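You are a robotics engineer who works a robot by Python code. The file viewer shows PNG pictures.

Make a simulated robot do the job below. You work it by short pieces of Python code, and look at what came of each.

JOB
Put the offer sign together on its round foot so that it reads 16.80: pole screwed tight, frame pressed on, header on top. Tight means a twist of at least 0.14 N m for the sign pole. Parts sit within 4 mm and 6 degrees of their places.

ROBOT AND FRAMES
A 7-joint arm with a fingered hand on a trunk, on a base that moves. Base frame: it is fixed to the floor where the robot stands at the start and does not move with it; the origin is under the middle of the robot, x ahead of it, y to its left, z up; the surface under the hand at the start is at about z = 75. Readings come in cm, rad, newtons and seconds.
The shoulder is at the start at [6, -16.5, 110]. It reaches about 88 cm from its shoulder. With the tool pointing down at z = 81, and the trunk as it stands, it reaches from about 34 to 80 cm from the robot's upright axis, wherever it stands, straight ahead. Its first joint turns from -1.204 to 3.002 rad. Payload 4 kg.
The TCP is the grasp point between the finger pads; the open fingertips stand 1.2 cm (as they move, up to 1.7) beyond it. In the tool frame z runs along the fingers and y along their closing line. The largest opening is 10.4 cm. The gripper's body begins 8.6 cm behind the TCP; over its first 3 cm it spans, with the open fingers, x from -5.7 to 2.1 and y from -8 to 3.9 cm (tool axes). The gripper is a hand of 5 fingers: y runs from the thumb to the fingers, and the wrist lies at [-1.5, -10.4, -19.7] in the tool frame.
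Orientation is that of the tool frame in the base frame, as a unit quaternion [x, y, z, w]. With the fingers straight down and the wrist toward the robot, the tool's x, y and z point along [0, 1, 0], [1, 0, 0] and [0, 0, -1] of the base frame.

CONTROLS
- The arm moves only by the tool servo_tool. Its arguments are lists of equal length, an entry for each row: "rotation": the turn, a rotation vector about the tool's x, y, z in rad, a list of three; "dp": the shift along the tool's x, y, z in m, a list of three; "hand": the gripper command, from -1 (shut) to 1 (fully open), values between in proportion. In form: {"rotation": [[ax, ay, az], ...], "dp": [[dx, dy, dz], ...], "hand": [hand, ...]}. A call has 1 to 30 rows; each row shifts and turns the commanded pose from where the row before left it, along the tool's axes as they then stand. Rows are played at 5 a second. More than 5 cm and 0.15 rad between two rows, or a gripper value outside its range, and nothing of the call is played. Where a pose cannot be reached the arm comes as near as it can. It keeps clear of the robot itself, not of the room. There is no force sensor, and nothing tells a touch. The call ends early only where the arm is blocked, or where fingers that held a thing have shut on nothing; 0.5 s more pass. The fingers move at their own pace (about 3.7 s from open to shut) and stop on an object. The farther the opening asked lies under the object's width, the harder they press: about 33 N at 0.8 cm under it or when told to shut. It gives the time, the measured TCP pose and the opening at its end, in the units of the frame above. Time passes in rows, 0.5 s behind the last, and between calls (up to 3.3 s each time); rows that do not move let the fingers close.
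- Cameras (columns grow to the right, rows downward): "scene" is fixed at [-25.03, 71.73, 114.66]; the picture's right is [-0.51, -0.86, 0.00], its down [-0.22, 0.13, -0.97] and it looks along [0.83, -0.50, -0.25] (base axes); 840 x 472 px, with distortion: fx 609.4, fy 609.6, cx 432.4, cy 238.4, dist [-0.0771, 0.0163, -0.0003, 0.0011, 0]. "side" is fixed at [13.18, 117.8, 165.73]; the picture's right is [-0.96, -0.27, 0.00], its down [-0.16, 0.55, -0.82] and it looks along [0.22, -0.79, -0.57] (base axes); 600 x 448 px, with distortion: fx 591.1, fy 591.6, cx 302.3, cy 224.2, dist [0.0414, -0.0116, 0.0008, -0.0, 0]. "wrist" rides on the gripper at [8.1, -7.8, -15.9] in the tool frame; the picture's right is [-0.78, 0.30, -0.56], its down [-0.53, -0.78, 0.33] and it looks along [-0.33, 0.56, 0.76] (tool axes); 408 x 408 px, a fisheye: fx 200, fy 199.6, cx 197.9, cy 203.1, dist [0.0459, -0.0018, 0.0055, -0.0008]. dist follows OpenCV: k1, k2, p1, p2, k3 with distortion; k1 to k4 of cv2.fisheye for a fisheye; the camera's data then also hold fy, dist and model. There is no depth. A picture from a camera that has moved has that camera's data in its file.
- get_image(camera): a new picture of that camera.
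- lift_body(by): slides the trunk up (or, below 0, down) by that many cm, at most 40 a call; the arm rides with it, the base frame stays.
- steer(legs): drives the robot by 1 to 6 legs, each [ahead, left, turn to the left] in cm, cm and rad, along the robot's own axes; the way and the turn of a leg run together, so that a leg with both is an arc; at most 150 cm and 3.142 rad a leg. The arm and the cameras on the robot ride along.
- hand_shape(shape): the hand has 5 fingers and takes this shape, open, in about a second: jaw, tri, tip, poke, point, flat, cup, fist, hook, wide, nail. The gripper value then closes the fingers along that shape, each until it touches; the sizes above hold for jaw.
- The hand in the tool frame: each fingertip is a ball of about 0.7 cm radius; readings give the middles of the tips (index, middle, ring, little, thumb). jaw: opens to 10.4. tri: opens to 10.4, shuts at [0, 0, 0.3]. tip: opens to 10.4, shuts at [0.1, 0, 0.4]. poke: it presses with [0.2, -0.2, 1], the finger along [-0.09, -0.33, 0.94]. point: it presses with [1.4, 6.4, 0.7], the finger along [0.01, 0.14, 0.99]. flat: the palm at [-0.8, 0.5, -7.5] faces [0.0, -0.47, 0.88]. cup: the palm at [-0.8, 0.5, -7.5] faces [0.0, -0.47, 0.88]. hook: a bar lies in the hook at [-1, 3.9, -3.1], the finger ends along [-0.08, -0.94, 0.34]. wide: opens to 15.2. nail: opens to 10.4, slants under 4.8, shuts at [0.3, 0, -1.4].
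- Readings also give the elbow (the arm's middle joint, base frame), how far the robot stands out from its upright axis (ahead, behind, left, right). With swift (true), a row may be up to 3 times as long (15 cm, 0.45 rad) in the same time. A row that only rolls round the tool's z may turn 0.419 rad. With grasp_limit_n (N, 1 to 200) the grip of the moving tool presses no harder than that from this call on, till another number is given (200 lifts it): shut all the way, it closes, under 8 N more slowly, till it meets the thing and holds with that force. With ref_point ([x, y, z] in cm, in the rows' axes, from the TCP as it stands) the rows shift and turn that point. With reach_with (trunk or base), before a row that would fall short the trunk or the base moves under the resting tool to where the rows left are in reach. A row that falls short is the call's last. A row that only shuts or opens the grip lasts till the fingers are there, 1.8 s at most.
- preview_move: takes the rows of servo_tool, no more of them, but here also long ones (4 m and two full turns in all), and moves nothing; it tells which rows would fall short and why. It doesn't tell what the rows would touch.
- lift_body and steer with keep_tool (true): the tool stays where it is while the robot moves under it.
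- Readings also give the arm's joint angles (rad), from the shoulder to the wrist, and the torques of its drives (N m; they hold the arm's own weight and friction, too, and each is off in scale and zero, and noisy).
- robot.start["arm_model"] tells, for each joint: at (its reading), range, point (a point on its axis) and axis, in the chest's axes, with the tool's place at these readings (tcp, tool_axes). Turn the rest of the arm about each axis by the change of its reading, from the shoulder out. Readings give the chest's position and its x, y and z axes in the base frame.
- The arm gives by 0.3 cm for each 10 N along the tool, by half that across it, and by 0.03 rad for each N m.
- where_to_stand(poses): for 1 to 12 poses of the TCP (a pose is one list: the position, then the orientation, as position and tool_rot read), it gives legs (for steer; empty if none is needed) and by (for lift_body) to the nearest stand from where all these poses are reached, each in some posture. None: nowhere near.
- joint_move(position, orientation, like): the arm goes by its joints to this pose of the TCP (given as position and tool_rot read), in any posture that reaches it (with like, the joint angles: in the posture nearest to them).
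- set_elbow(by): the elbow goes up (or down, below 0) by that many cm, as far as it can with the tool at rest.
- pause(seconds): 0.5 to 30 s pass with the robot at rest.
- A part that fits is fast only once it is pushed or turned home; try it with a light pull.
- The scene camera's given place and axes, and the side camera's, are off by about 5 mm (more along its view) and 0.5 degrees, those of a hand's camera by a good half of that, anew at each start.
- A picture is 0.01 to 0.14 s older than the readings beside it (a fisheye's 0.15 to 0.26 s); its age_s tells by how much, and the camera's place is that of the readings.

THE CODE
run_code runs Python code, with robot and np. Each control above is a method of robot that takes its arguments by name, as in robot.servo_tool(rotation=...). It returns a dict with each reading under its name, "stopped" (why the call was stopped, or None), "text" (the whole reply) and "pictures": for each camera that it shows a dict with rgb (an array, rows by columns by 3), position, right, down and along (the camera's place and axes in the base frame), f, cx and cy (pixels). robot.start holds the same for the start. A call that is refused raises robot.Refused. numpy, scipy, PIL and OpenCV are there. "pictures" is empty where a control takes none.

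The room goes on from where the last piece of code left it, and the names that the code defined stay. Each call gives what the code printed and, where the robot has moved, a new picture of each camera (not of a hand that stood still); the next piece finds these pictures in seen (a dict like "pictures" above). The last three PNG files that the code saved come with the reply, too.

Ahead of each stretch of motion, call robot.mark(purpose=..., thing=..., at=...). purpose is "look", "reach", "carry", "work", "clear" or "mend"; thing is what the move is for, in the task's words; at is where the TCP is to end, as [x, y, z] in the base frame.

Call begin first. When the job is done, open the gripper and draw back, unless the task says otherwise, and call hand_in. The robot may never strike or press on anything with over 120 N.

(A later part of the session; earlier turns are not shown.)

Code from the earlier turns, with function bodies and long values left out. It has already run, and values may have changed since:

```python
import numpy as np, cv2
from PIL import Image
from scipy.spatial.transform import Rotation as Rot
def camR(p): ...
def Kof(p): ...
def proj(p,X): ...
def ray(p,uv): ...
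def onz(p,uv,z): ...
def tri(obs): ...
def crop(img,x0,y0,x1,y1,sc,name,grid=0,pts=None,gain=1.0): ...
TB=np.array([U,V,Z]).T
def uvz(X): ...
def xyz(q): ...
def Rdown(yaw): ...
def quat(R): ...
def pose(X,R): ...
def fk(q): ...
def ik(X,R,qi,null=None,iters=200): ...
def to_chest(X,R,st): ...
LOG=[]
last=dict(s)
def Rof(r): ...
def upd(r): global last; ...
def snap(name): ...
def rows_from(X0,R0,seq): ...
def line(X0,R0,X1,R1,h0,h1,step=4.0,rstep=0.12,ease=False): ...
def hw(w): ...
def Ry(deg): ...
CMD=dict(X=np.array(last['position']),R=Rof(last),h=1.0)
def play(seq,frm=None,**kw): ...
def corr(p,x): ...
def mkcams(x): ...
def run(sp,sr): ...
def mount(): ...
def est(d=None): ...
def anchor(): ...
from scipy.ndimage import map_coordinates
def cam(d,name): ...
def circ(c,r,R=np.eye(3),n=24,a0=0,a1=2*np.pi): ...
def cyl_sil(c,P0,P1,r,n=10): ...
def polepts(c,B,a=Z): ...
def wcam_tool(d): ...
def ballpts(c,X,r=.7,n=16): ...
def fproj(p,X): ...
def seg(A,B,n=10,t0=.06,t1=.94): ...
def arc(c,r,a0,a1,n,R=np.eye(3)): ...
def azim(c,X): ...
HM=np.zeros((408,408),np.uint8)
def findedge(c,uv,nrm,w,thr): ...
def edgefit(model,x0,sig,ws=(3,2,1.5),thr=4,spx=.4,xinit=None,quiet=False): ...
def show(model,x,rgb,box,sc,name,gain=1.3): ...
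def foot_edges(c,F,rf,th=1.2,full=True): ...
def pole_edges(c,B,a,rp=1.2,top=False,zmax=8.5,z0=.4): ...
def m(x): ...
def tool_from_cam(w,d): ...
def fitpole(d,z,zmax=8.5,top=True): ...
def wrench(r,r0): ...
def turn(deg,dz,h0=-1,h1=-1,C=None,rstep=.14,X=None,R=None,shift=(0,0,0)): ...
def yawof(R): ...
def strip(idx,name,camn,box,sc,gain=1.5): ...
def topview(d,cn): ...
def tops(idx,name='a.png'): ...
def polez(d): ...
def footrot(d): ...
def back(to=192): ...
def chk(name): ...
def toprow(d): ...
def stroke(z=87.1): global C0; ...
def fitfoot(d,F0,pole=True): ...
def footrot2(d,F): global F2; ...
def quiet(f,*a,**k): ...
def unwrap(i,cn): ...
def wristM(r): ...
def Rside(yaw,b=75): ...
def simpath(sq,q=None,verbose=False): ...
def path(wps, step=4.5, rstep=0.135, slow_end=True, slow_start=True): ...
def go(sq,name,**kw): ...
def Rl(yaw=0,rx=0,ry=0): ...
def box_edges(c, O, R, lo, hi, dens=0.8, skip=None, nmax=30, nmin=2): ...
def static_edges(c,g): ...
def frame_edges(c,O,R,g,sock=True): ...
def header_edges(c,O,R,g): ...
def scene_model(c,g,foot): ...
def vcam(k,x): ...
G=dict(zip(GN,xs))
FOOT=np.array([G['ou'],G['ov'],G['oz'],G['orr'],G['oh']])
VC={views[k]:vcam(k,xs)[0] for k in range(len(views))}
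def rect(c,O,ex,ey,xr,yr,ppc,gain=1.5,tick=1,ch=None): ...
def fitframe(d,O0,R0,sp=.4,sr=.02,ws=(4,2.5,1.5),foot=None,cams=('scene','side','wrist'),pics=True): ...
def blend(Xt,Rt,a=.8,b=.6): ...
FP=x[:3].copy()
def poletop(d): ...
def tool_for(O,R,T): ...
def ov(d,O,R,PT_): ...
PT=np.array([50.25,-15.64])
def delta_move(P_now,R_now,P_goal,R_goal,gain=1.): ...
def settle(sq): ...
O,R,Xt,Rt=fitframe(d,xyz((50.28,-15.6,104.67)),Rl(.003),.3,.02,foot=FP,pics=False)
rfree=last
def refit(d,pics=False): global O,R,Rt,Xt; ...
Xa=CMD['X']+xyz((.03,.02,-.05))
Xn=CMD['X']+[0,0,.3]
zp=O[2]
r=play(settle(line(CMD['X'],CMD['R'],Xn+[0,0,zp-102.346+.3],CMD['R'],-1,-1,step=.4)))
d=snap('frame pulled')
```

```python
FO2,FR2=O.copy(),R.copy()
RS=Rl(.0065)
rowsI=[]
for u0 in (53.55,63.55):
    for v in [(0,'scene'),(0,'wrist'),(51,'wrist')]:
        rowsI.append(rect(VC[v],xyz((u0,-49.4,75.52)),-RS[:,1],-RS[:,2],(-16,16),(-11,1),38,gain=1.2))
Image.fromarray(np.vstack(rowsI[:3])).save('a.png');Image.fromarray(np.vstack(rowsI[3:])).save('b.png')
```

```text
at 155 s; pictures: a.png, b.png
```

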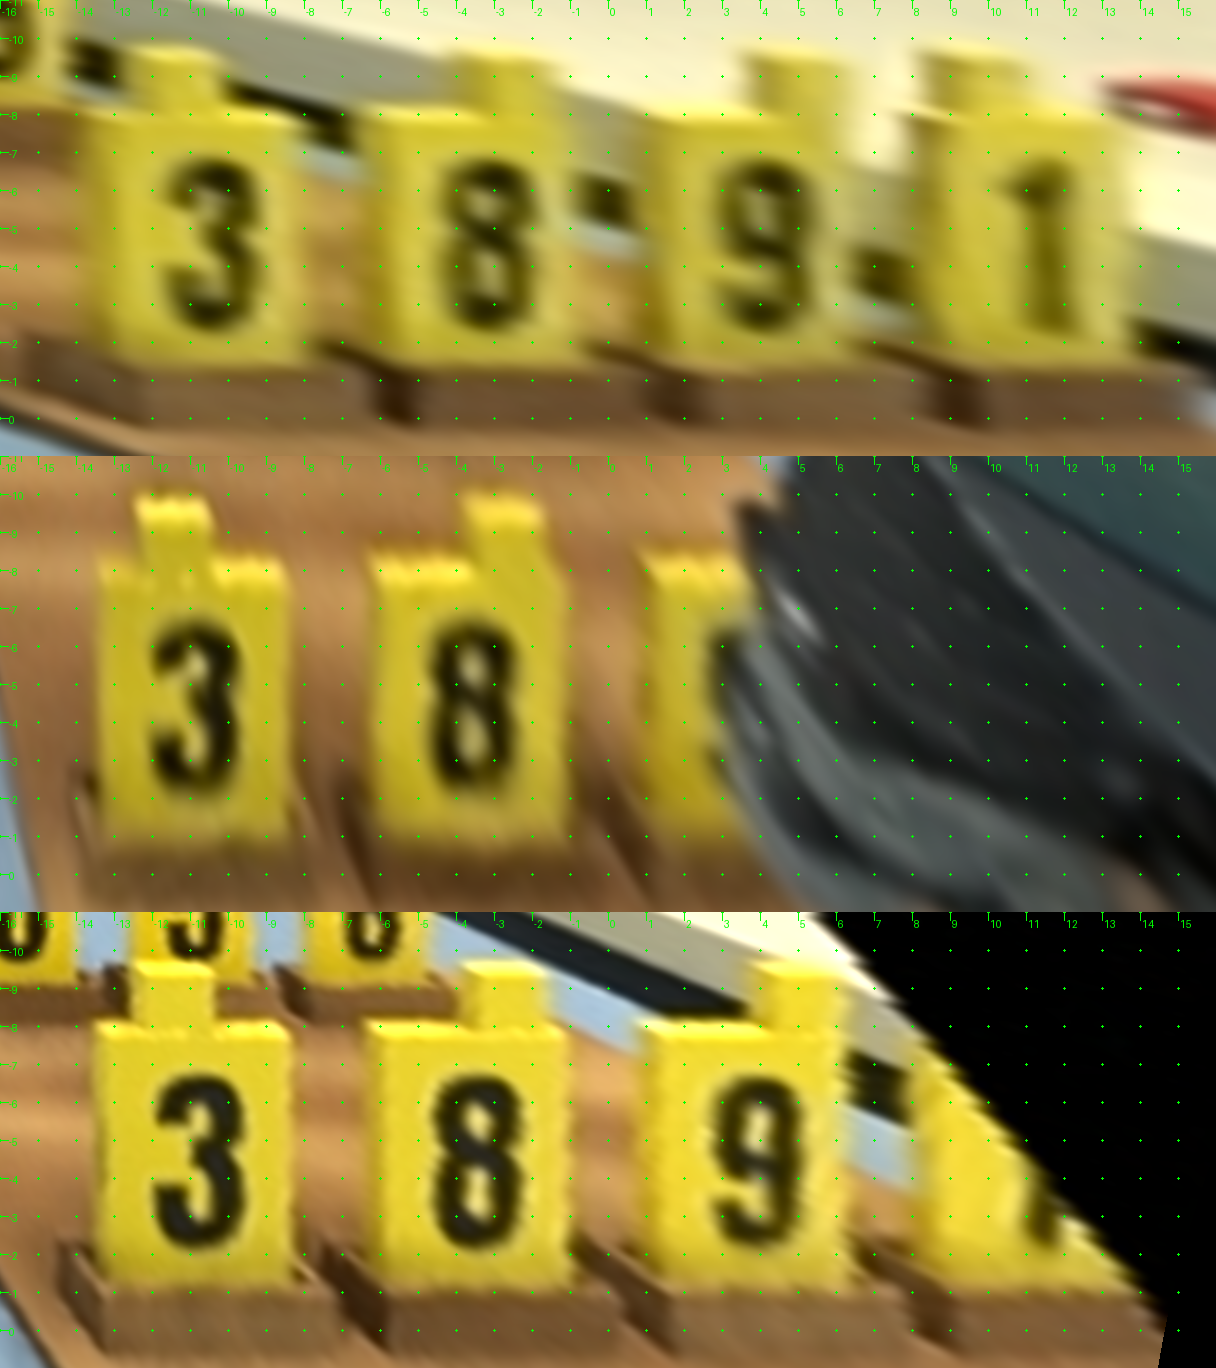

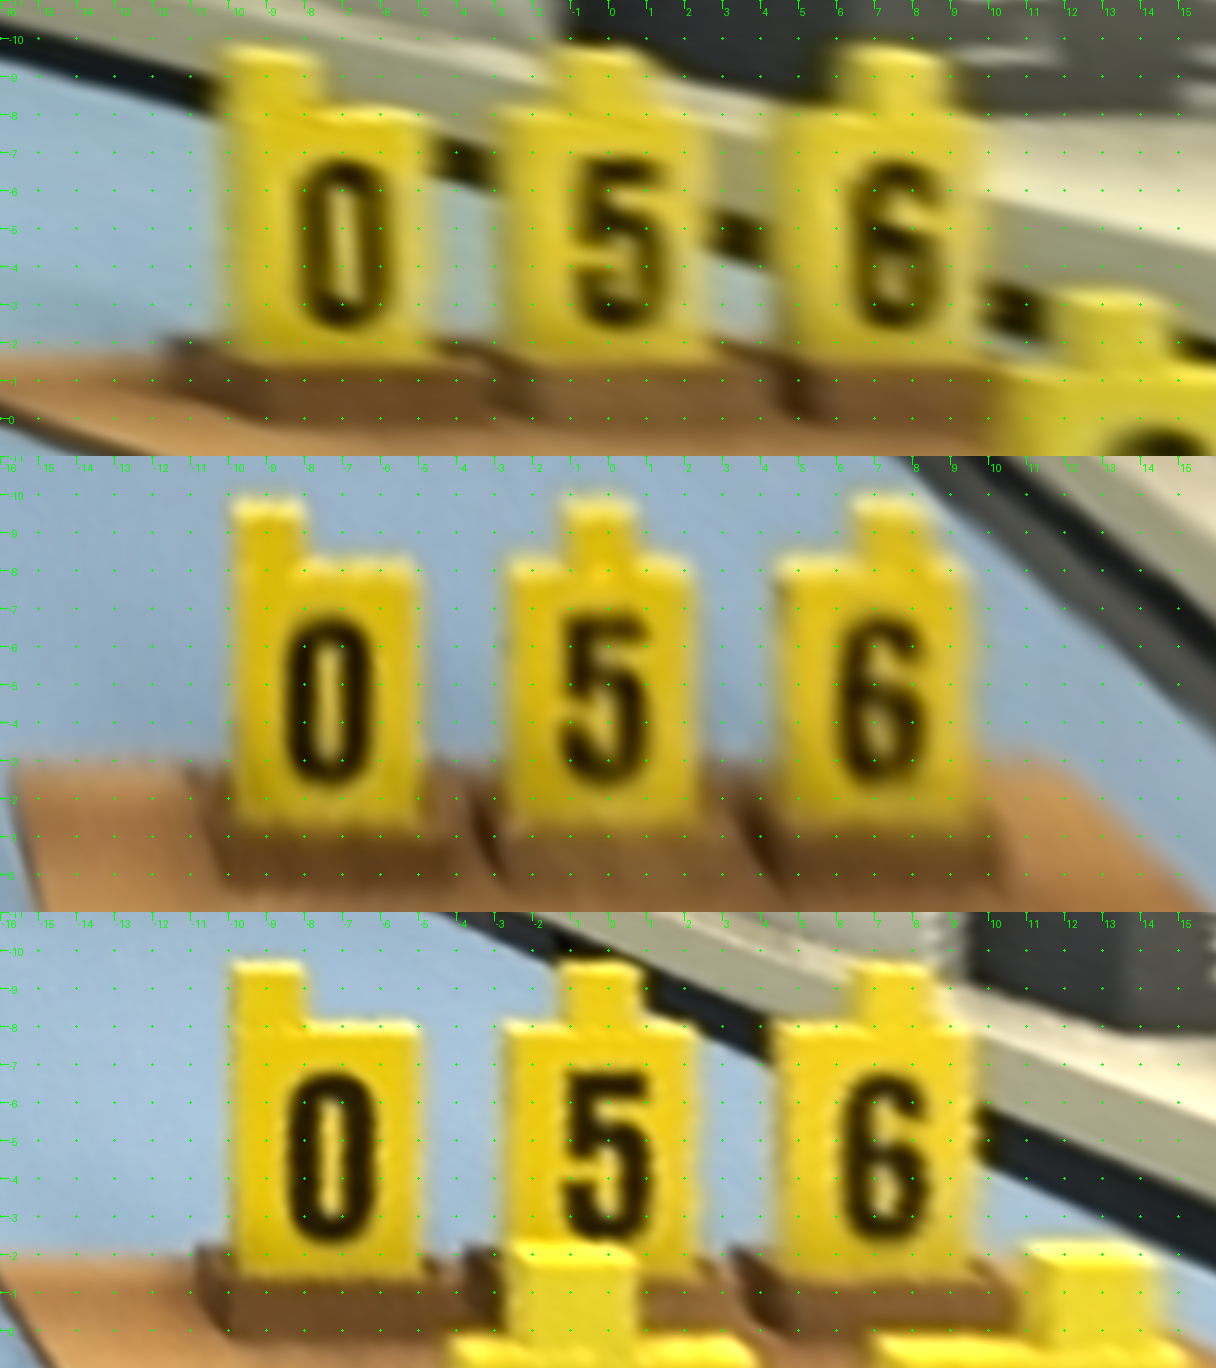

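```python
robot.mark(purpose='clear',thing='frame',at=xyz((50.4,-19,106)).tolist())
Xa=CMD['X']+[0,0,-.25]
sq=[(Xa,CMD['R'],-1),(Xa,CMD['R'],hw(3.6))]
sv=dict(CMD);CMD.update(X=Xa,h=hw(3.6))
sq+=path([(Xa+[0,0,3.5],CMD['R'],hw(4.5)),(xyz((50.6,-19,106.5)),Ry(.37),hw(6))],step=2.5);CMD.update(sv)
r=play(sq)
upd(robot.hand_shape(shape='tip'));CMD['h']=1.;d=snap('tip shape');print(last['fingertips'])
O,R,Xt,Rt=fitframe(d,FO2,FR2,.2,.02,foot=FP,pics=False);FO2,FR2=O.copy(),R.copy()
print('cmd',uvz(CMD['X']));blend(Xt,Rt,.6,.5)
CARD={1:(53.62,-60.1),6:(63.6,-56.45),8:(53.53,-45.7),0:(63.5,-42.05)}
def tab(n): return (4.5-n)/3
robot.mark(purpose='reach',thing='digit card 1',at=xyz((53.62,-58.93,84.7)).tolist())
sq=path([(xyz((52.5,-42,103)),Ry(.37),hw(5)),(xyz((53.6,-57.5,92)),Ry(.37),hw(2.6)),(xyz((53.62,-58.93,87.3)),Ry(.37),hw(2.6))],step=4.2)
d=go(settle(sq),'over card 1');print(last['text'])
crop(d['wrist']['rgb'],90,150,270,320,6,'a.png',10,gain=1.2)
```

```text
t 158.4 stop None uvz [ 50.76 -19.02 106.37] yaw 0.31 zaxis [ 0.003  0.007 -1.   ] w 5.9
   err uvz [ 0.16 -0.02 -0.13] rot [ 0.007 -0.003 -0.001] q [1.093, 1.318, -0.883, 2.339, 1.114, -1.426, 0.944] tau [9.19, 3.88, 9.75, -1.08, -0.41, 0.56, 0.07] chest z 122.02
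t 159.3 stop None uvz [ 50.76 -18.98 106.38] yaw 0.31 zaxis [ 0.005  0.003 -1.   ] w 9.68
snap 66 tip shape
[[0.11, 5.77, 0.2], [-0.9, -0.43, -4.65], [-2.49, -0.74, -5.64], [-3.63, -0.82, -6.17], [0.01, -5.95, 0.17]]
edges 289 / 1112 median px 0.177
frame [ 50.28  -15.683 102.322] rot [0.    0.003 0.001] sd [0.014 0.026 0.012 0.001 0.002 0.001] socket [ 50.235 -15.68   89.172]
tool [ 50.752 -18.962 106.514] 0.23 [0.005 0.003] frame in tool [ 3.267 -0.48   4.2  ] [-0.003  0.009 -0.003]
cmd [ 50.6 -19.  106.5]
t 162.8 stop None uvz [ 53.5  -59.16  87.28] yaw 0.47 zaxis [ 0.003 -0.001 -1.   ] w 2.66
   err uvz [-0.12 -0.23 -0.02] rot [-0.001 -0.003  0.002] q [0.822, 1.443, -1.19, 1.061, 2.108, -0.653, -0.714] tau [7.67, 9.65, 9.96, -1.76, 0.17, 0.7, 0.14] chest z 122.14
snap 67 over card 1
t: 162.8
position: [73.27, -31.52, 87.28]
tool_rot: [0.537, 0.844, 0.001, 0.001]
grip_width: 2.66
shape: tip
fingertips: [[0.03, 2.06, 0.42], [-0.89, -0.46, -4.64], [-2.5, -0.7, -5.45], [-3.66, -0.79, -6.18], [-0.08, -2.13, 0.36]]
joint angles: [0.822, 1.443, -1.19, 1.061, 2.108, -0.653, -0.714]
joint torques: [7.67, 9.65, 9.96, -1.76, 0.17, 0.7, 0.14]
elbow: [34.01, -34.9, 118.35]
joints allow a turn about the tool's z of: [0.175, -0.524]
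trunk travel left (down, up): [-71.5, 19.5]
robot x, y, heading: [4.29, 6.51, 0.416]
stands out: [52.8, 24.0, 24.0, 70.1]
chest position: [4.25, 6.32, 122.14]
chest axes: [[0.9155, 0.4023, -0.0015], [-0.4023, 0.9155, 0.0048], [0.0033, -0.0037, 1.0]]
at 163 s; pictures: scene, wrist, side, a.png
```

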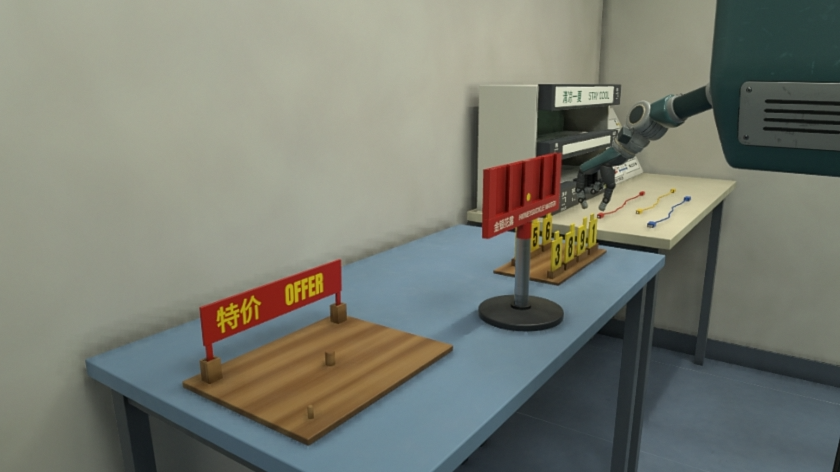

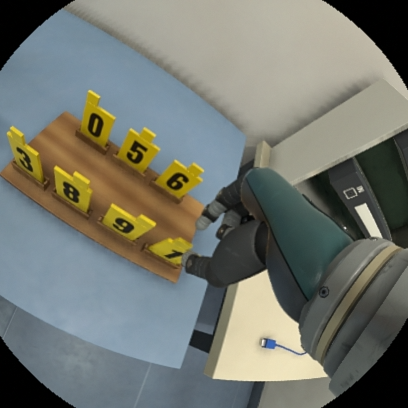

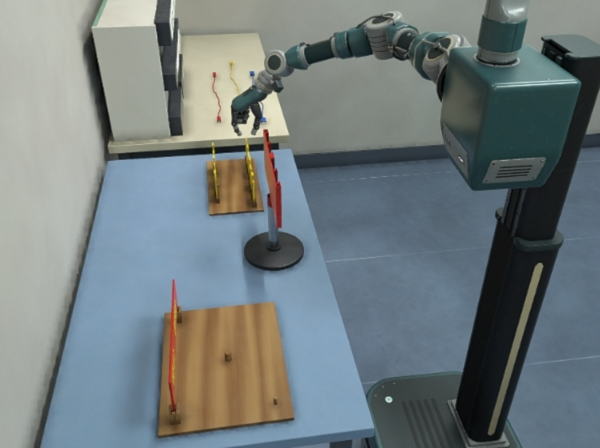

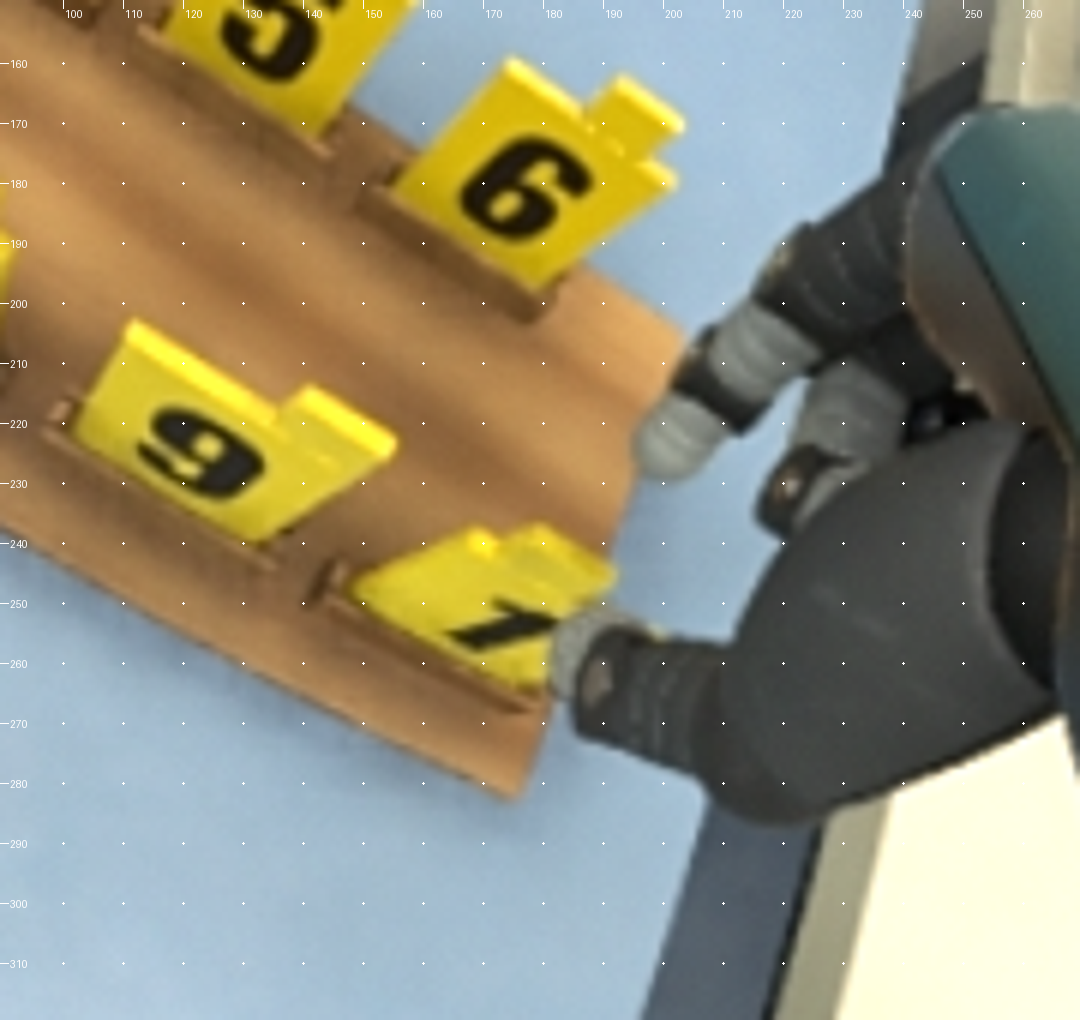

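```python
CD=dict(W=4.8,T=.3,H=8.0,w=1.8,h=1.6,k=1/3)
def card_edges(c,O,R,n,D=None,zmin=-1,**opt):
    D=D or CD;b=(4.5-n)*D['k'];e=R.T@(c['position']-O)
    o=[box_edges(c,O,R,(-D['T']/2,-D['W']/2,0),(D['T']/2,D['W']/2,D['H']),nmax=(0,12,14),skip=lambda p:(p[:,2]<zmin)|((p[:,2]>7.85)&(np.abs(p[:,1]-(4.5-n)/3+.5*np.sign(e[1]))<1.7))),
       box_edges(c,O,R,(-D['T']/2,b-D['w']/2,D['H']),(D['T']/2,b+D['w']/2,D['H']+D['h']),nmax=(0,4,4),skip=lambda p:p[:,2]<8.45)]
    for i in o: i[2].update(opt)
    return o
C7={3:(53.48,-38.5),8:(53.53,-45.7),9:(53.57,-52.9),1:(53.62,-60.1),0:(63.5,-42.05),5:(63.55,-49.25),6:(63.6,-56.45)}
cw=cam(d,'wrist')
def m(x):
    D=dict(zip(CD,x[:6]));w=corr(cw,x[6:12]);o=static_edges(w,G)
    for j,n in enumerate(C7):
        p=x[13+3*j:16+3*j];O=xyz((p[0],p[1],x[12]));R=Rl(.0065,0,p[2])
        for c in (w,VC[(0,'wrist')],VC[(51,'wrist')],VC[(0,'scene')]): o+=card_edges(c,O,R,n,D,2.)
    return o
x,sd=edgefit(m,list(CD.values())+[0]*6+[75.52]+[a for n in C7 for a in C7[n]+(0,)],[.2,.1,.2,.2,.2,.03]+[.15]*3+[.003]*3+[.01]+[.1,.2,.02]*7,ws=(2.5,1.5),thr=10)
print(x[:13],sd[:13]);print(x[13:].reshape(-1,3))
def showw(m,x,rgb,box,sc,name,gain=1.2):
    Pp=np.vstack([fproj(it[0],it[1][0])[np.ones(len(it[1][0]))*(it[2].get('wt',1) if len(it)>2 else 1)>0] for it in m(x) if it[0]['rgb'] is rgb]);crop(rgb,*box,sc,name,0,Pp,gain)
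showw(m,x,cw['rgb'],(0,80,220,300),5,'a.png')
Xt,Rt=tool_from_cam(corr(cw,x[6:12]),d);print(uvz(Xt),yawof(Rt),(TB.T@Rt)[:,2])
```

```text
edges 863 / 4304 median px 0.208
[ 4.737  0.297  8.033  1.747  1.57   0.328 -0.037 -0.257 -0.065 -0.003  0.004 -0.    75.52 ] [0.015 0.016 0.019 0.022 0.016 0.003 0.04  0.033 0.024 0.001 0.001 0.001 0.01 ]
[[ 53.391 -38.48    0.012]
 [ 53.348 -45.653   0.022]
 [ 53.426 -52.893   0.015]
 [ 53.665 -60.116  -0.007]
 [ 63.573 -41.982  -0.007]
 [ 63.526 -49.196   0.011]
 [ 63.634 -56.445   0.002]]
[ 53.539 -59.1    87.396] 0.17585546694306703 [ 0.003 -0.006 -1.   ]
at 163 s; pictures: a.png
```

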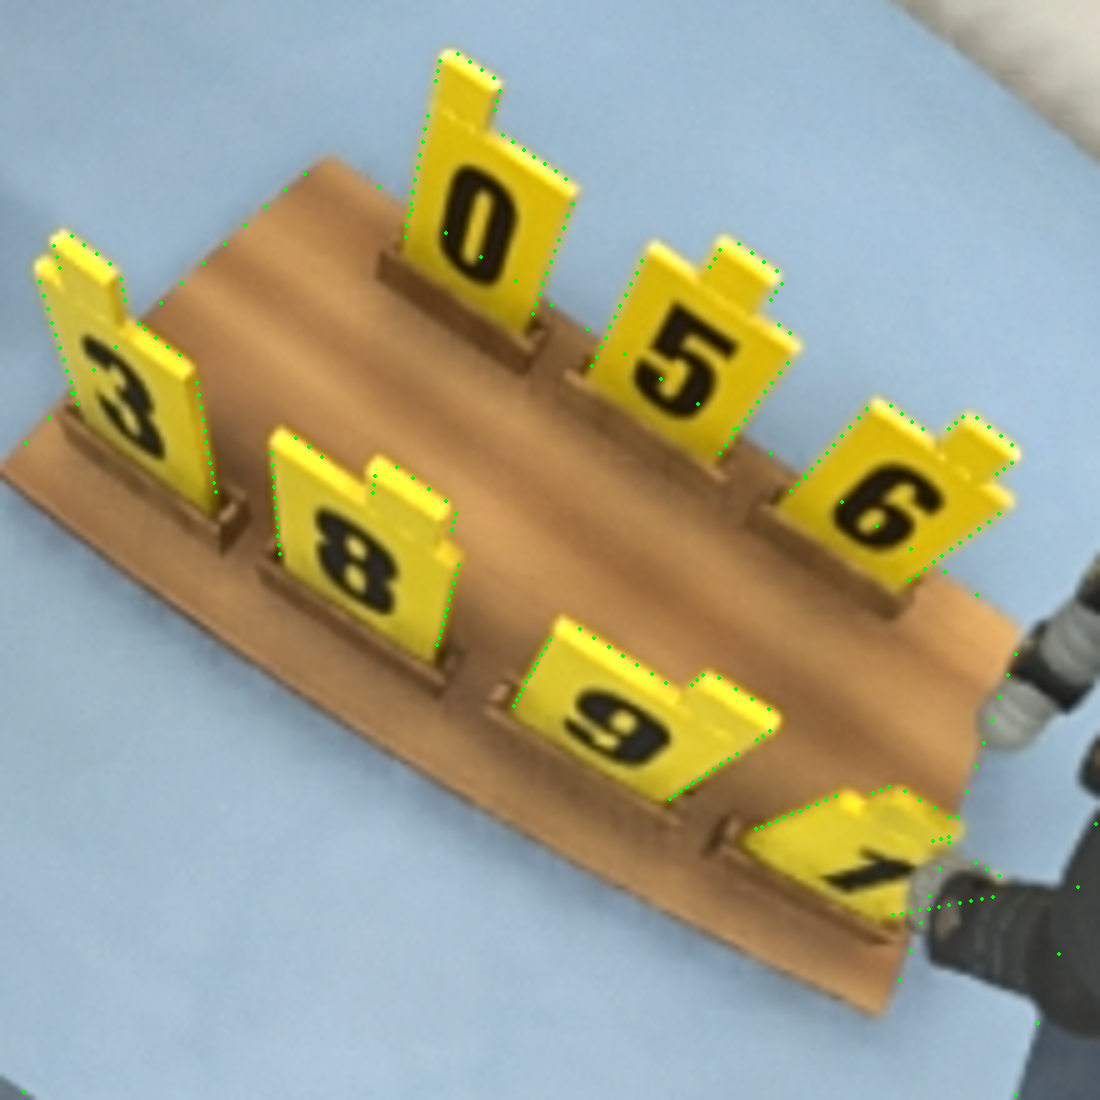

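```python
CD=dict(zip(CD,x[:6]));CP={n:(xyz((p[0],p[1],75.52)),Rl(.0065,0,p[2])) for n,p in zip(C7,x[13:].reshape(-1,3))}
left=list(C7)
def loc_rack(d):
    cw=cam(d,'wrist')
    def m(x):
        w=corr(cw,x);o=static_edges(w,G)
        for n in left: o+=card_edges(w,*CP[n],n,None,2.)
        return o
    x,sd=edgefit(m,np.zeros(6),[.2]*3+[.004]*3,ws=(4,2.5,1.5),thr=10);d['w']=corr(cw,x)
    Xt,Rt=tool_from_cam(d['w'],d);print('tool',uvz(Xt),round(yawof(Rt),2),(TB.T@Rt)[:2,2],'cmd',uvz(CMD['X']));return Xt,Rt
def gp(n): O,R=CP[n];return O+R@[0,(4.5-n)*CD['k'],8.75+.4]
blend(Xt,Rt,.5,.4)
d=go(settle(path([(gp(1),Ry(.37),hw(1.5))],step=1.5)),'at card 1');Xt,Rt=loc_rack(d);print(uvz(gp(1)-Xt),last['fingertips'])
crop(d['wrist']['rgb'],140,200,240,290,9,'a.png',10,gain=1.2);crop(d['side']['rgb'],225,115,275,165,12,'b.png',10);crop(d['scene']['rgb'],565,185,620,245,12,'c.png',10)
```

```text
t 165.0 stop None uvz [ 53.57 -58.94  84.59] yaw 0.47 zaxis [ 0.004 -0.002 -1.   ] w 1.51
   err uvz [-0.03  0.03 -0.08] rot [-0.002 -0.004  0.002] q [0.775, 1.401, -1.185, 1.016, 2.155, -0.616, -0.77] tau [8.79, 10.1, 9.14, -1.96, 0.2, 0.68, 0.15] chest z 122.14
snap 68 at card 1
edges 256 / 1448 median px 0.202
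tool [ 53.609 -59.002  84.646] 0.2 [ 0.002 -0.005] cmd [ 53.597 -58.968  84.67 ]
[-0.012  0.034  0.024] [[0.11, 1.46, 0.41], [-0.89, -0.46, -4.64], [-2.46, -0.76, -5.65], [-3.57, -0.75, -6.25], [-0.03, -1.58, 0.29]]
at 165 s; pictures: scene, wrist, side, a.png, b.png, c.png
```

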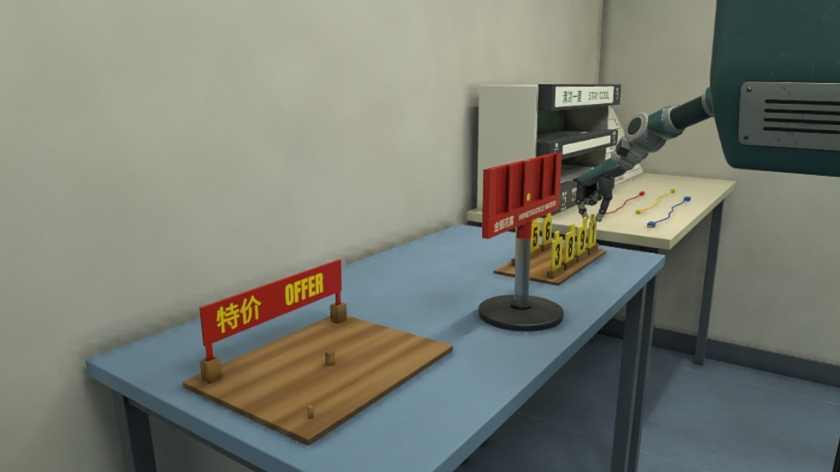

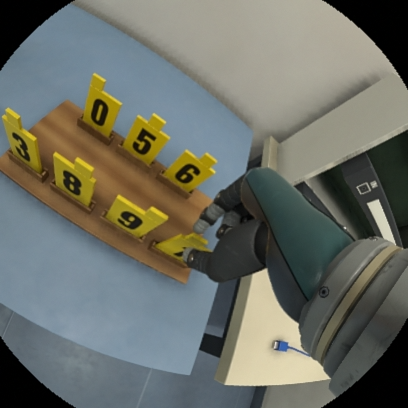

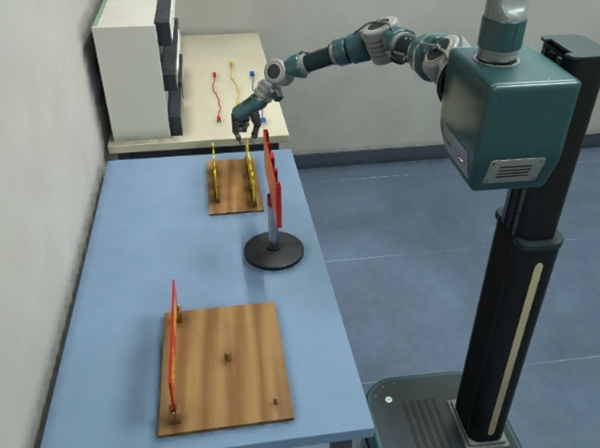

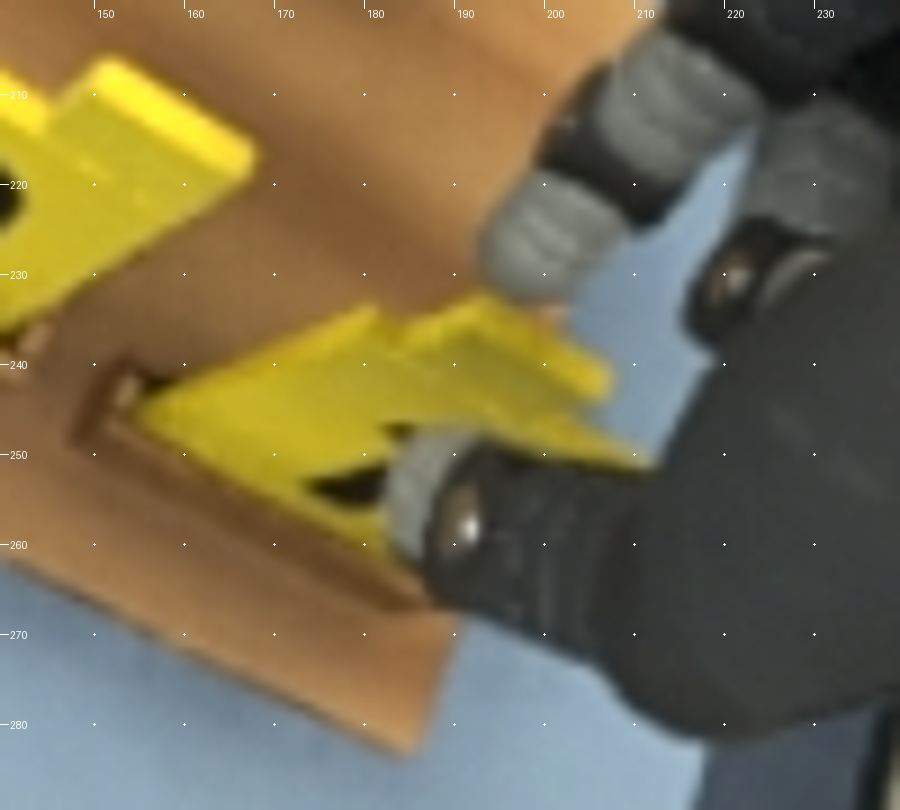

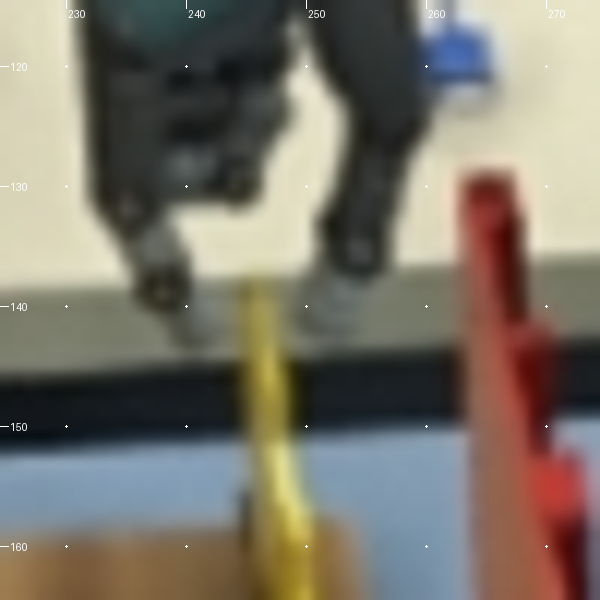

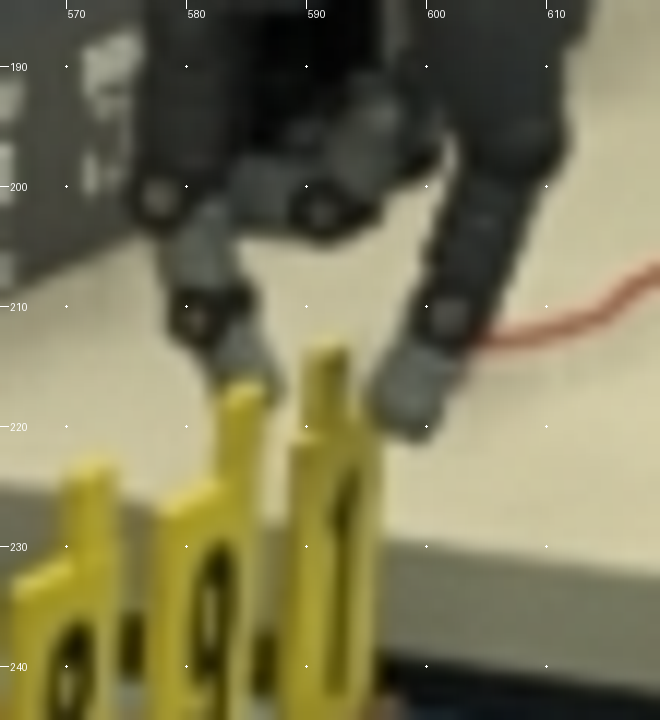

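```python
def fitcard(d,n,O0,R0,cams=('scene','side','wrist'),rack=True,frame=False,sp=.15,sr=.04,ws=(4,2.5,1.5),zmin=-1,pics=True):
    cs={k:cam(d,k) for k in cams};gl=np.array([0,(4.5-n)*CD['k'],8.75]);P0=O0+R0@gl
    def pose(x):
        R=Rot.from_rotvec(xyz(x[3:6])).as_matrix()@R0;return P0+xyz(x[:3])-R@gl,R
    def fpose(x): return FO2+xyz(x[12:15]),Rot.from_rotvec(xyz(x[15:18])).as_matrix()@FR2
    def m(x):
        O,R=pose(x);o=[]
        for k,c in cs.items():
            if k=='wrist':
                c=corr(c,x[6:12]);o+=static_edges(c,G)
                if rack:
                    for j in left:
                        if j!=n: o+=card_edges(c,*CP[j],j,None,2.)
                if frame: o+=foot_edges(c,xyz(FP),FOOT[3],FOOT[4])
            ce=card_edges(c,O,R,n,None,zmin,nomask=True)
            if k=='wrist':
                for it in ce:
                    q=np.clip(fproj(c,it[1][0]).round().astype(int),0,407);it[2]['wt']=it[2]['wt']*(TM[q[:,1],q[:,0]]==0)
            o+=ce
            if frame: o+=frame_edges(c,*fpose(x),G)
        return o
    x,sd=edgefit(m,np.zeros(18),[sp]*3+[sr]*3+[.15]*3+[.003]*3+[.03]*3+[.002,.002,.004],ws=ws,thr=9)
    O,R=pose(x);w=corr(cs['wrist'],x[6:12]);d['w']=w;Xt,Rt=tool_from_cam(w,d);d['frame']=fpose(x)
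    print('card bottom',uvz(O),'rot',Rot.from_matrix(TB.T@R).as_rotvec(),'sd',sd[:6])
    print('tool',uvz(Xt),round(yawof(Rt),2),(TB.T@Rt)[:2,2],'cmd',uvz(CMD['X']),'grip pt in tool',Rt.T@(O+R@gl-Xt),'rel rot',Rot.from_matrix((Ry(0).T@TB).T@Rt.T@R).as_rotvec())
    if frame:
        Fo,Fr=d['frame'];print('frame d',x[12:18],'card in frame',Fr.T@(O-Fo),Rot.from_matrix(Fr.T@R).as_rotvec())
    if pics:
        for k,nm in zip(cs,('a.png','b.png','c.png')):
            c=w if k=='wrist' else cs[k];uv=fproj(c,O+np.array([[0,b,z] for b in(-3.5,3.5) for z in (-2.5,10.5)])@R.T)
            bx=[max(0,int(uv[:,0].min())-14),max(0,int(uv[:,1].min())-8),int(uv[:,0].max())+14,int(uv[:,1].max())+8]
            showw(m,x,c['rgb'],bx,max(3,int(850/max(bx[2]-bx[0],bx[3]-bx[1]))),nm)
    return O,R,Xt,Rt
TM=np.zeros((408,408),np.uint8);cv2.fillPoly(TM,[np.array([(184,246),(190,238),(198,238),(212,243),(216,232),(260,220),(260,290),(205,282),(186,264)])],1)
robot.mark(purpose='carry',thing='digit card 1',at=xyz((50.2,-5.3,104)).tolist())
O,R=CP[1];Tc=(Rt.T@(O-Xt),Rt.T@R)
r=play([(CMD['X'],CMD['R'],-1)],grasp_limit_n=7);print(r['fingertips'])
r=play(settle(line(CMD['X'],CMD['R'],CMD['X']+[0,0,3],CMD['R'],-1,-1,step=.8)));d=snap('card 1 lifted');print(r['fingertips'])
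left.remove(1)
O,R,Xt,Rt=fitcard(d,1,O+[0,0,3],R,cams=('scene','wrist'))
```

```text
t 166.6 stop None uvz [ 53.58 -58.94  84.57] yaw 0.47 zaxis [ 0.004 -0.002 -1.   ] w 0.19
   err uvz [-0.02  0.03 -0.1 ] rot [-0.002 -0.004  0.002] q [0.775, 1.401, -1.185, 1.016, 2.155, -0.616, -0.77] tau [8.03, 10.15, 9.28, -1.86, 0.21, 0.61, 0.11] chest z 122.14
[[0.13, 0.68, 0.48], [-0.92, -0.41, -5.34], [-2.49, -0.72, -6.12], [-3.59, -0.83, -6.67], [0.0, -0.67, 0.29]]
t 168.0 stop None uvz [ 53.79 -59.19  87.76] yaw 0.47 zaxis [ 0.004 -0.002 -1.   ] w 0.19
   err uvz [ 0.19 -0.23  0.09] rot [-0.002 -0.004  0.002] q [0.819, 1.442, -1.168, 1.059, 2.087, -0.665, -0.7] tau [7.91, 9.2, 9.63, -1.99, 0.3, 0.75, 0.09] chest z 122.14
snap 69 card 1 lifted
[[0.13, 0.68, 0.48], [-0.89, -0.15, -5.81], [-2.5, -0.55, -6.43], [-3.67, -0.63, -6.97], [0.0, -0.67, 0.29]]
edges 319 / 1584 median px 0.203
card bottom [ 53.567 -59.884  78.742] rot [0.031 0.027 0.025] sd [0.028 0.037 0.039 0.006 0.003 0.007]
tool [ 53.766 -59.068  87.751] 0.19 [ 0.003 -0.007] cmd [ 53.597 -58.968  87.67 ] grip pt in tool [0.064 0.016 0.23 ] rel rot [0.038 0.03  0.022]
at 168 s; pictures: scene, wrist, side, a.png, b.png
```

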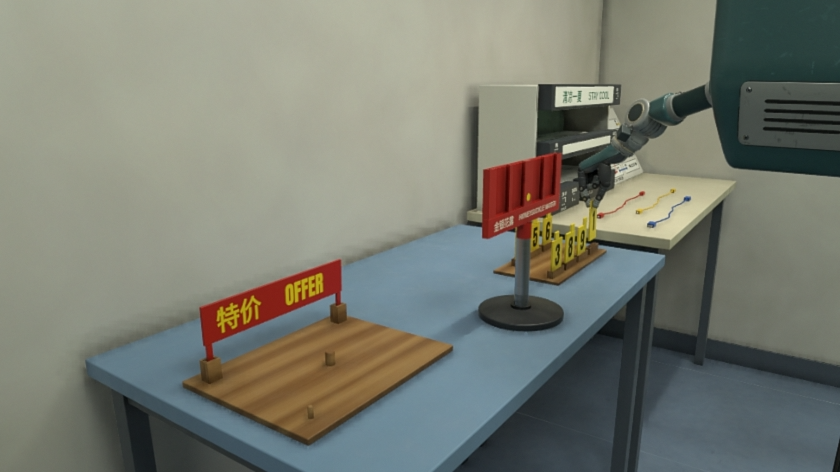

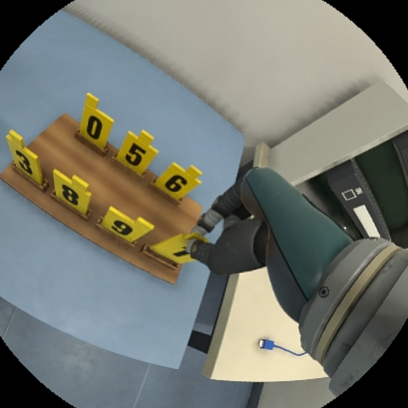

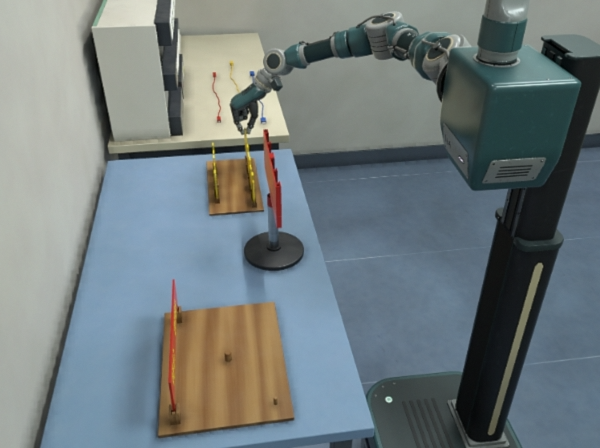

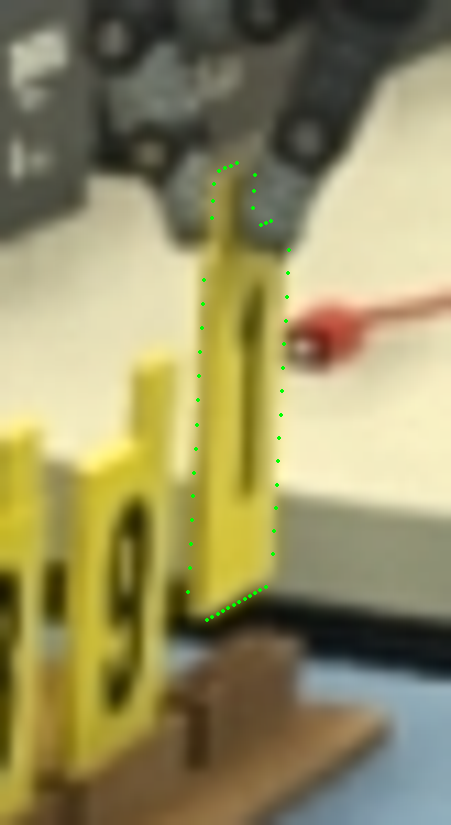

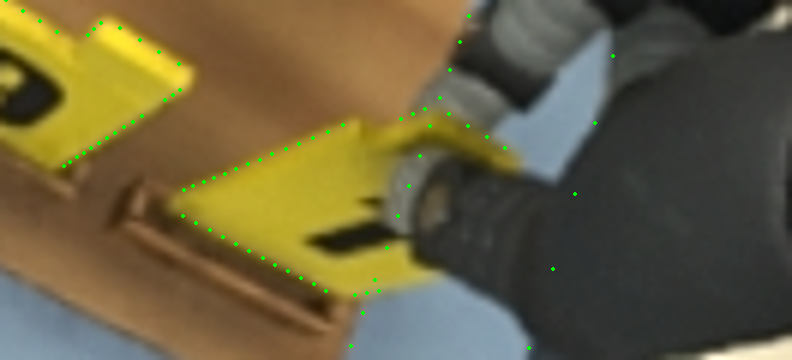

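```python
SLOT={1:9.2,6:3.68,8:-3.68,0:-9.2};SA=-.07
def slot(n,h): return FO2+FR2@[SA,SLOT[n],h]
def carry_card(n,h=.8):
    global O,R,Xt,Rt,d
    Tc=(Rt.T@(O-Xt),Rt.T@R);X1,R1=tool_for(slot(n,h),FR2,Tc);p=uvz(CMD['X']);q=uvz(X1)
    sq=path([(xyz((p[0],p[1]+.3,96)),CMD['R'],-1),(xyz(((p[0]+q[0])/2,min(-39,(p[1]-30)/2),110.5)),R1,-1),(xyz((q[0],min(-27,q[1]-4),114.2)),R1,-1),(X1+[0,0,1.0],R1,-1),(X1,R1,-1)],step=4)
    print(len(sq));simpath(sq)
    d=go(settle(settle(sq)),'card %d over slot'%n);Xe,Re=est()
    O,R,Xt,Rt=fitcard(d,n,Xe+Re@Tc[0],Re@Tc[1],rack=False,frame=True,sp=.25,sr=.06,ws=(5,3,2,1.5))
blend(Xt,Rt,.3,.2)
carry_card(1)
```

```text
20
end [ 1.35  0.75 -0.97  2.34  1.05 -1.94  1.28] min|q6| 0.66 max step 0.14 margin [1.59 0.86 1.4  0.17 0.78 0.05 1.72] elbow [ 37. -35. 118.]
t 173.7 stop None uvz [ 50.12  -5.42 111.95] yaw -1.07 zaxis [ 0.024 -0.034 -0.999] w 0.19
   err uvz [-0.09 -0.03 -0.16] rot [0.004 0.002 0.002] q [1.501, 0.81, -1.119, 2.346, 1.121, -1.845, 1.342] tau [11.89, 0.01, 8.51, -2.46, -0.57, 0.18, 0.19] chest z 121.9
snap 70 card 1 over slot
edges 439 / 1520 median px 0.209
card bottom [ 50.045  -6.436 102.631] rot [-0.     0.025  0.019] sd [0.018 0.036 0.02  0.006 0.003 0.004]
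tool [ 50.04   -5.258 112.038] -0.97 [ 0.025 -0.039] cmd [ 50.212  -5.392 112.107] grip pt in tool [0.005 0.184 0.665] rel rot [0.038 0.05  0.037]
frame d [-0.025  0.019  0.006 -0.    -0.001 -0.001] card in frame [-0.212  9.229  0.3  ] [-0.001  0.022  0.019]
at 174 s; pictures: scene, wrist, side, a.png, b.png, c.png
```

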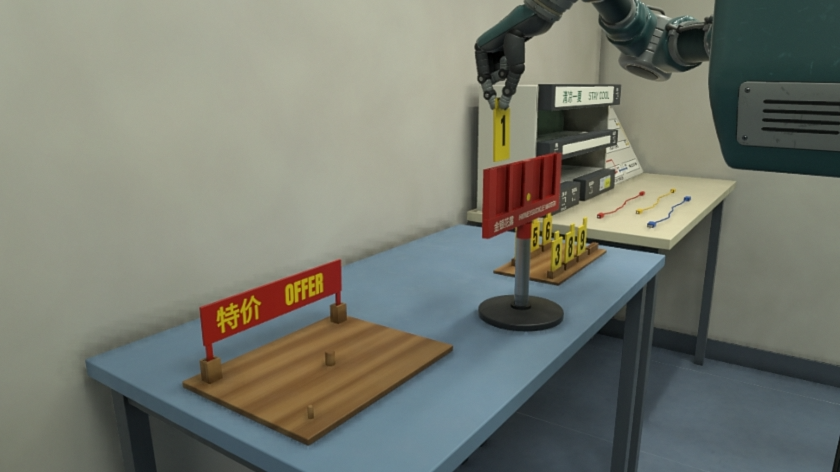

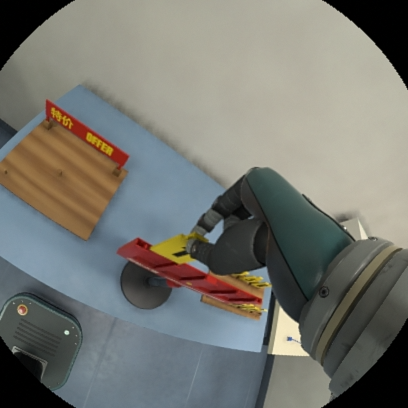

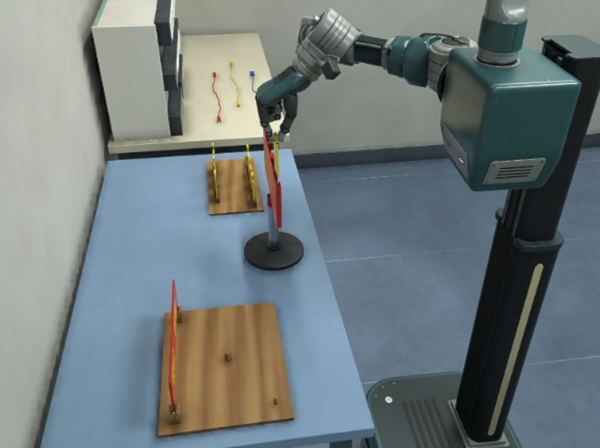

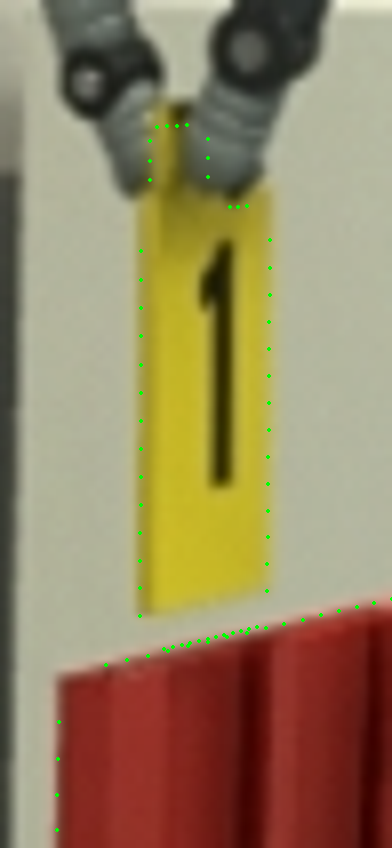

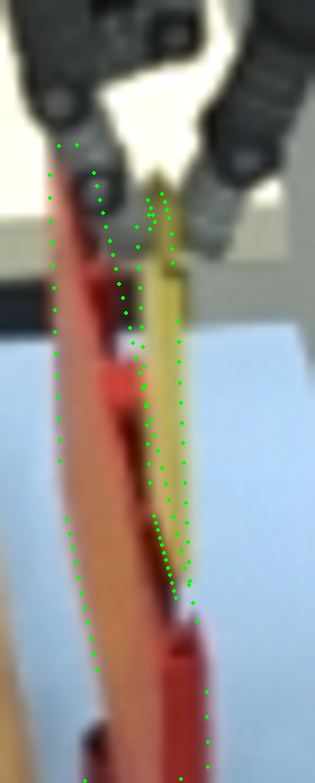

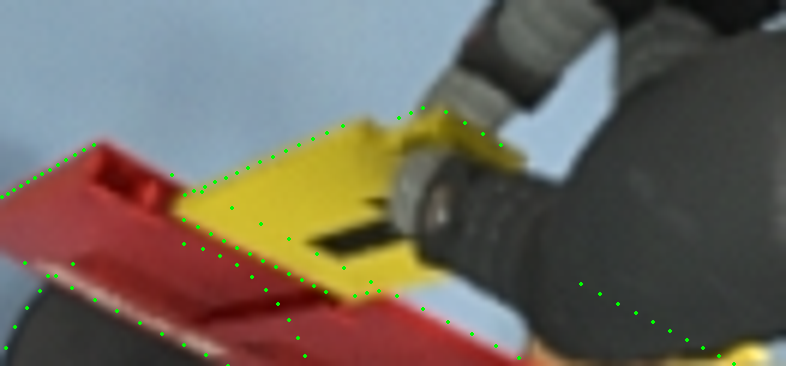

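```python
from scipy.ndimage import gaussian_filter1d
def findedge(c,uv,nrm,w,thr,ch=None):
    ts=np.arange(-w-2,w+2.01,.25);Pp=uv[:,None,:]+nrm[:,None,:]*ts[None,:,None]
    img=c['rgb'].astype(float)
    prof=np.stack([map_coordinates(img[...,k],[Pp[...,1],Pp[...,0]],order=1,mode='nearest') for k in range(3)],-1)
    df=(prof[:,6:]-prof[:,:-6])/1.5;tg_=ts[3:-3];n=np.arange(len(uv))
    g=gaussian_filter1d(np.linalg.norm(df,axis=-1),1.2,axis=1,mode='nearest');ok=np.ones(len(uv),bool)
    win=np.tile(np.abs(tg_)<=w+.26,(len(uv),1))
    if ch is not None:
        gc=gaussian_filter1d(np.abs(df@np.array(ch,float)),1.2,axis=1,mode='nearest');ic=(gc*win).argmax(1)
        ok&=(gc[n,ic]>14)&(np.abs(tg_[ic])<w+.2);win=np.abs(tg_[None,:]-tg_[ic][:,None])<=1.01
    i=(g*win).argmax(1);i=np.clip(i,1,len(tg_)-2);ok&=win[n,i-1]&win[n,i+1]
    a,b,cc=g[n,i-1],g[n,i],g[n,i+1];off=tg_[i]+np.clip(.25*.5*(a-cc)/np.minimum(a-2*b+cc,-1e-9),-.25,.25)
    H,W=img.shape[:2];ok&=(b>thr)&(uv[:,0]>3)&(uv[:,0]<W-4)&(uv[:,1]>3)&(uv[:,1]<H-4)
    return uv+nrm*off[:,None],ok
def edgefit(model,x0,sig,ws=(3,2,1.5),thr=4,spx=.4,xinit=None,quiet=False):
    x0=np.array(x0,float);sig=np.array(sig,float);x=x0.copy() if xinit is None else np.array(xinit,float);n0=len(x0)
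    for w in ws:
        T=[]
        for it in model(x):
            c,(Pp,Tt)=it[0],it[1];o=it[2] if len(it)>2 else {}
            uv=fproj(c,Pp);t=fproj(c,Pp+Tt*.02)-uv;t/=np.linalg.norm(t,axis=1)[:,None]+1e-12;nrm=np.stack([-t[:,1],t[:,0]],1)
            e,ok=findedge(c,uv,nrm,min(w,o.get('w',9)),o.get('thr',thr),o.get('ch'))
            if c['model']=='fisheye' and not o.get('nomask'):
                q=np.clip(uv.round().astype(int),0,407);ok&=HM[q[:,1],q[:,0]]==0
            T.append((e,nrm,ok*o.get('wt',1.)))
        E=np.vstack([t[0] for t in T]);Nn=np.vstack([t[1] for t in T]);K=np.concatenate([t[2] for t in T]);sel=K>0
        def res(xx_): return (((np.vstack([fproj(it[0],it[1][0]) for it in model(xx_)])-E)*Nn).sum(1)*K)[sel]
        r0=res(x);J=np.stack([(res(x+np.eye(n0)[j]*sig[j]*1e-3)-r0)/1e-3 for j in range(n0)],1);z0=(x-x0)/sig;dz=np.zeros(n0)
        for fs in np.r_[np.geomspace(max(w,.6),.45,12),[.45]*6]:
            wt=1/(1+((r0+J@dz)/fs)**2)/spx**2;Hh=np.eye(n0)+J.T@(J*wt[:,None]);dz=np.linalg.solve(Hh,-z0-J.T@(wt*r0))
        x=x+dz*sig
    if not quiet: print('edges',sel.sum(),'median px',round(np.median(np.abs(res(x))),3))
    edgefit.T=T
    return x,np.sqrt(np.diag(np.linalg.inv(Hh)))*sig
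def showw(m,x,rgb,box,sc,name,gain=1.2):
    Pp=np.vstack([fproj(it[0],it[1][0])[t[2]>0] for it,t in zip(m(x),edgefit.T) if it[0]['rgb'] is rgb]);crop(rgb,box[0],box[1],min(box[2],rgb.shape[1]),min(box[3],rgb.shape[0]),sc,name,0,Pp,gain)
_ce,_fe,_he=card_edges,frame_edges,header_edges
def card_edges(*a,**k): return _ce(*a,ch=(0,1,-1),**k)
def addch(o):
    for i in o: i[2]['ch']=(1,-1,0)
    return o
def frame_edges(*a,**k): return addch(_fe(*a,**k))
def header_edges(*a,**k): return addch(_he(*a,**k))
O,R,Xt,Rt=fitcard(d,1,O+[0,0,.4],R,rack=False,frame=True,sp=.25,sr=.06,ws=(4,3,2,1.5))
```

```text
edges 405 median px 0.162
card bottom [ 50.063  -6.384 103.295] rot [-0.009  0.017  0.016] sd [0.018 0.034 0.02  0.006 0.003 0.004]
tool [ 50.241  -5.346 112.13 ] -1.02 [ 0.02  -0.037] cmd [ 50.212  -5.392 112.107] grip pt in tool [ 0.189 -0.058  0.088] rel rot [0.028 0.037 0.035]
frame d [-0.005  0.02   0.013 -0.001 -0.001 -0.   ] card in frame [-0.211  9.28   0.962] [-0.008  0.014  0.016]
at 174 s; pictures: a.png, b.png, c.png
```

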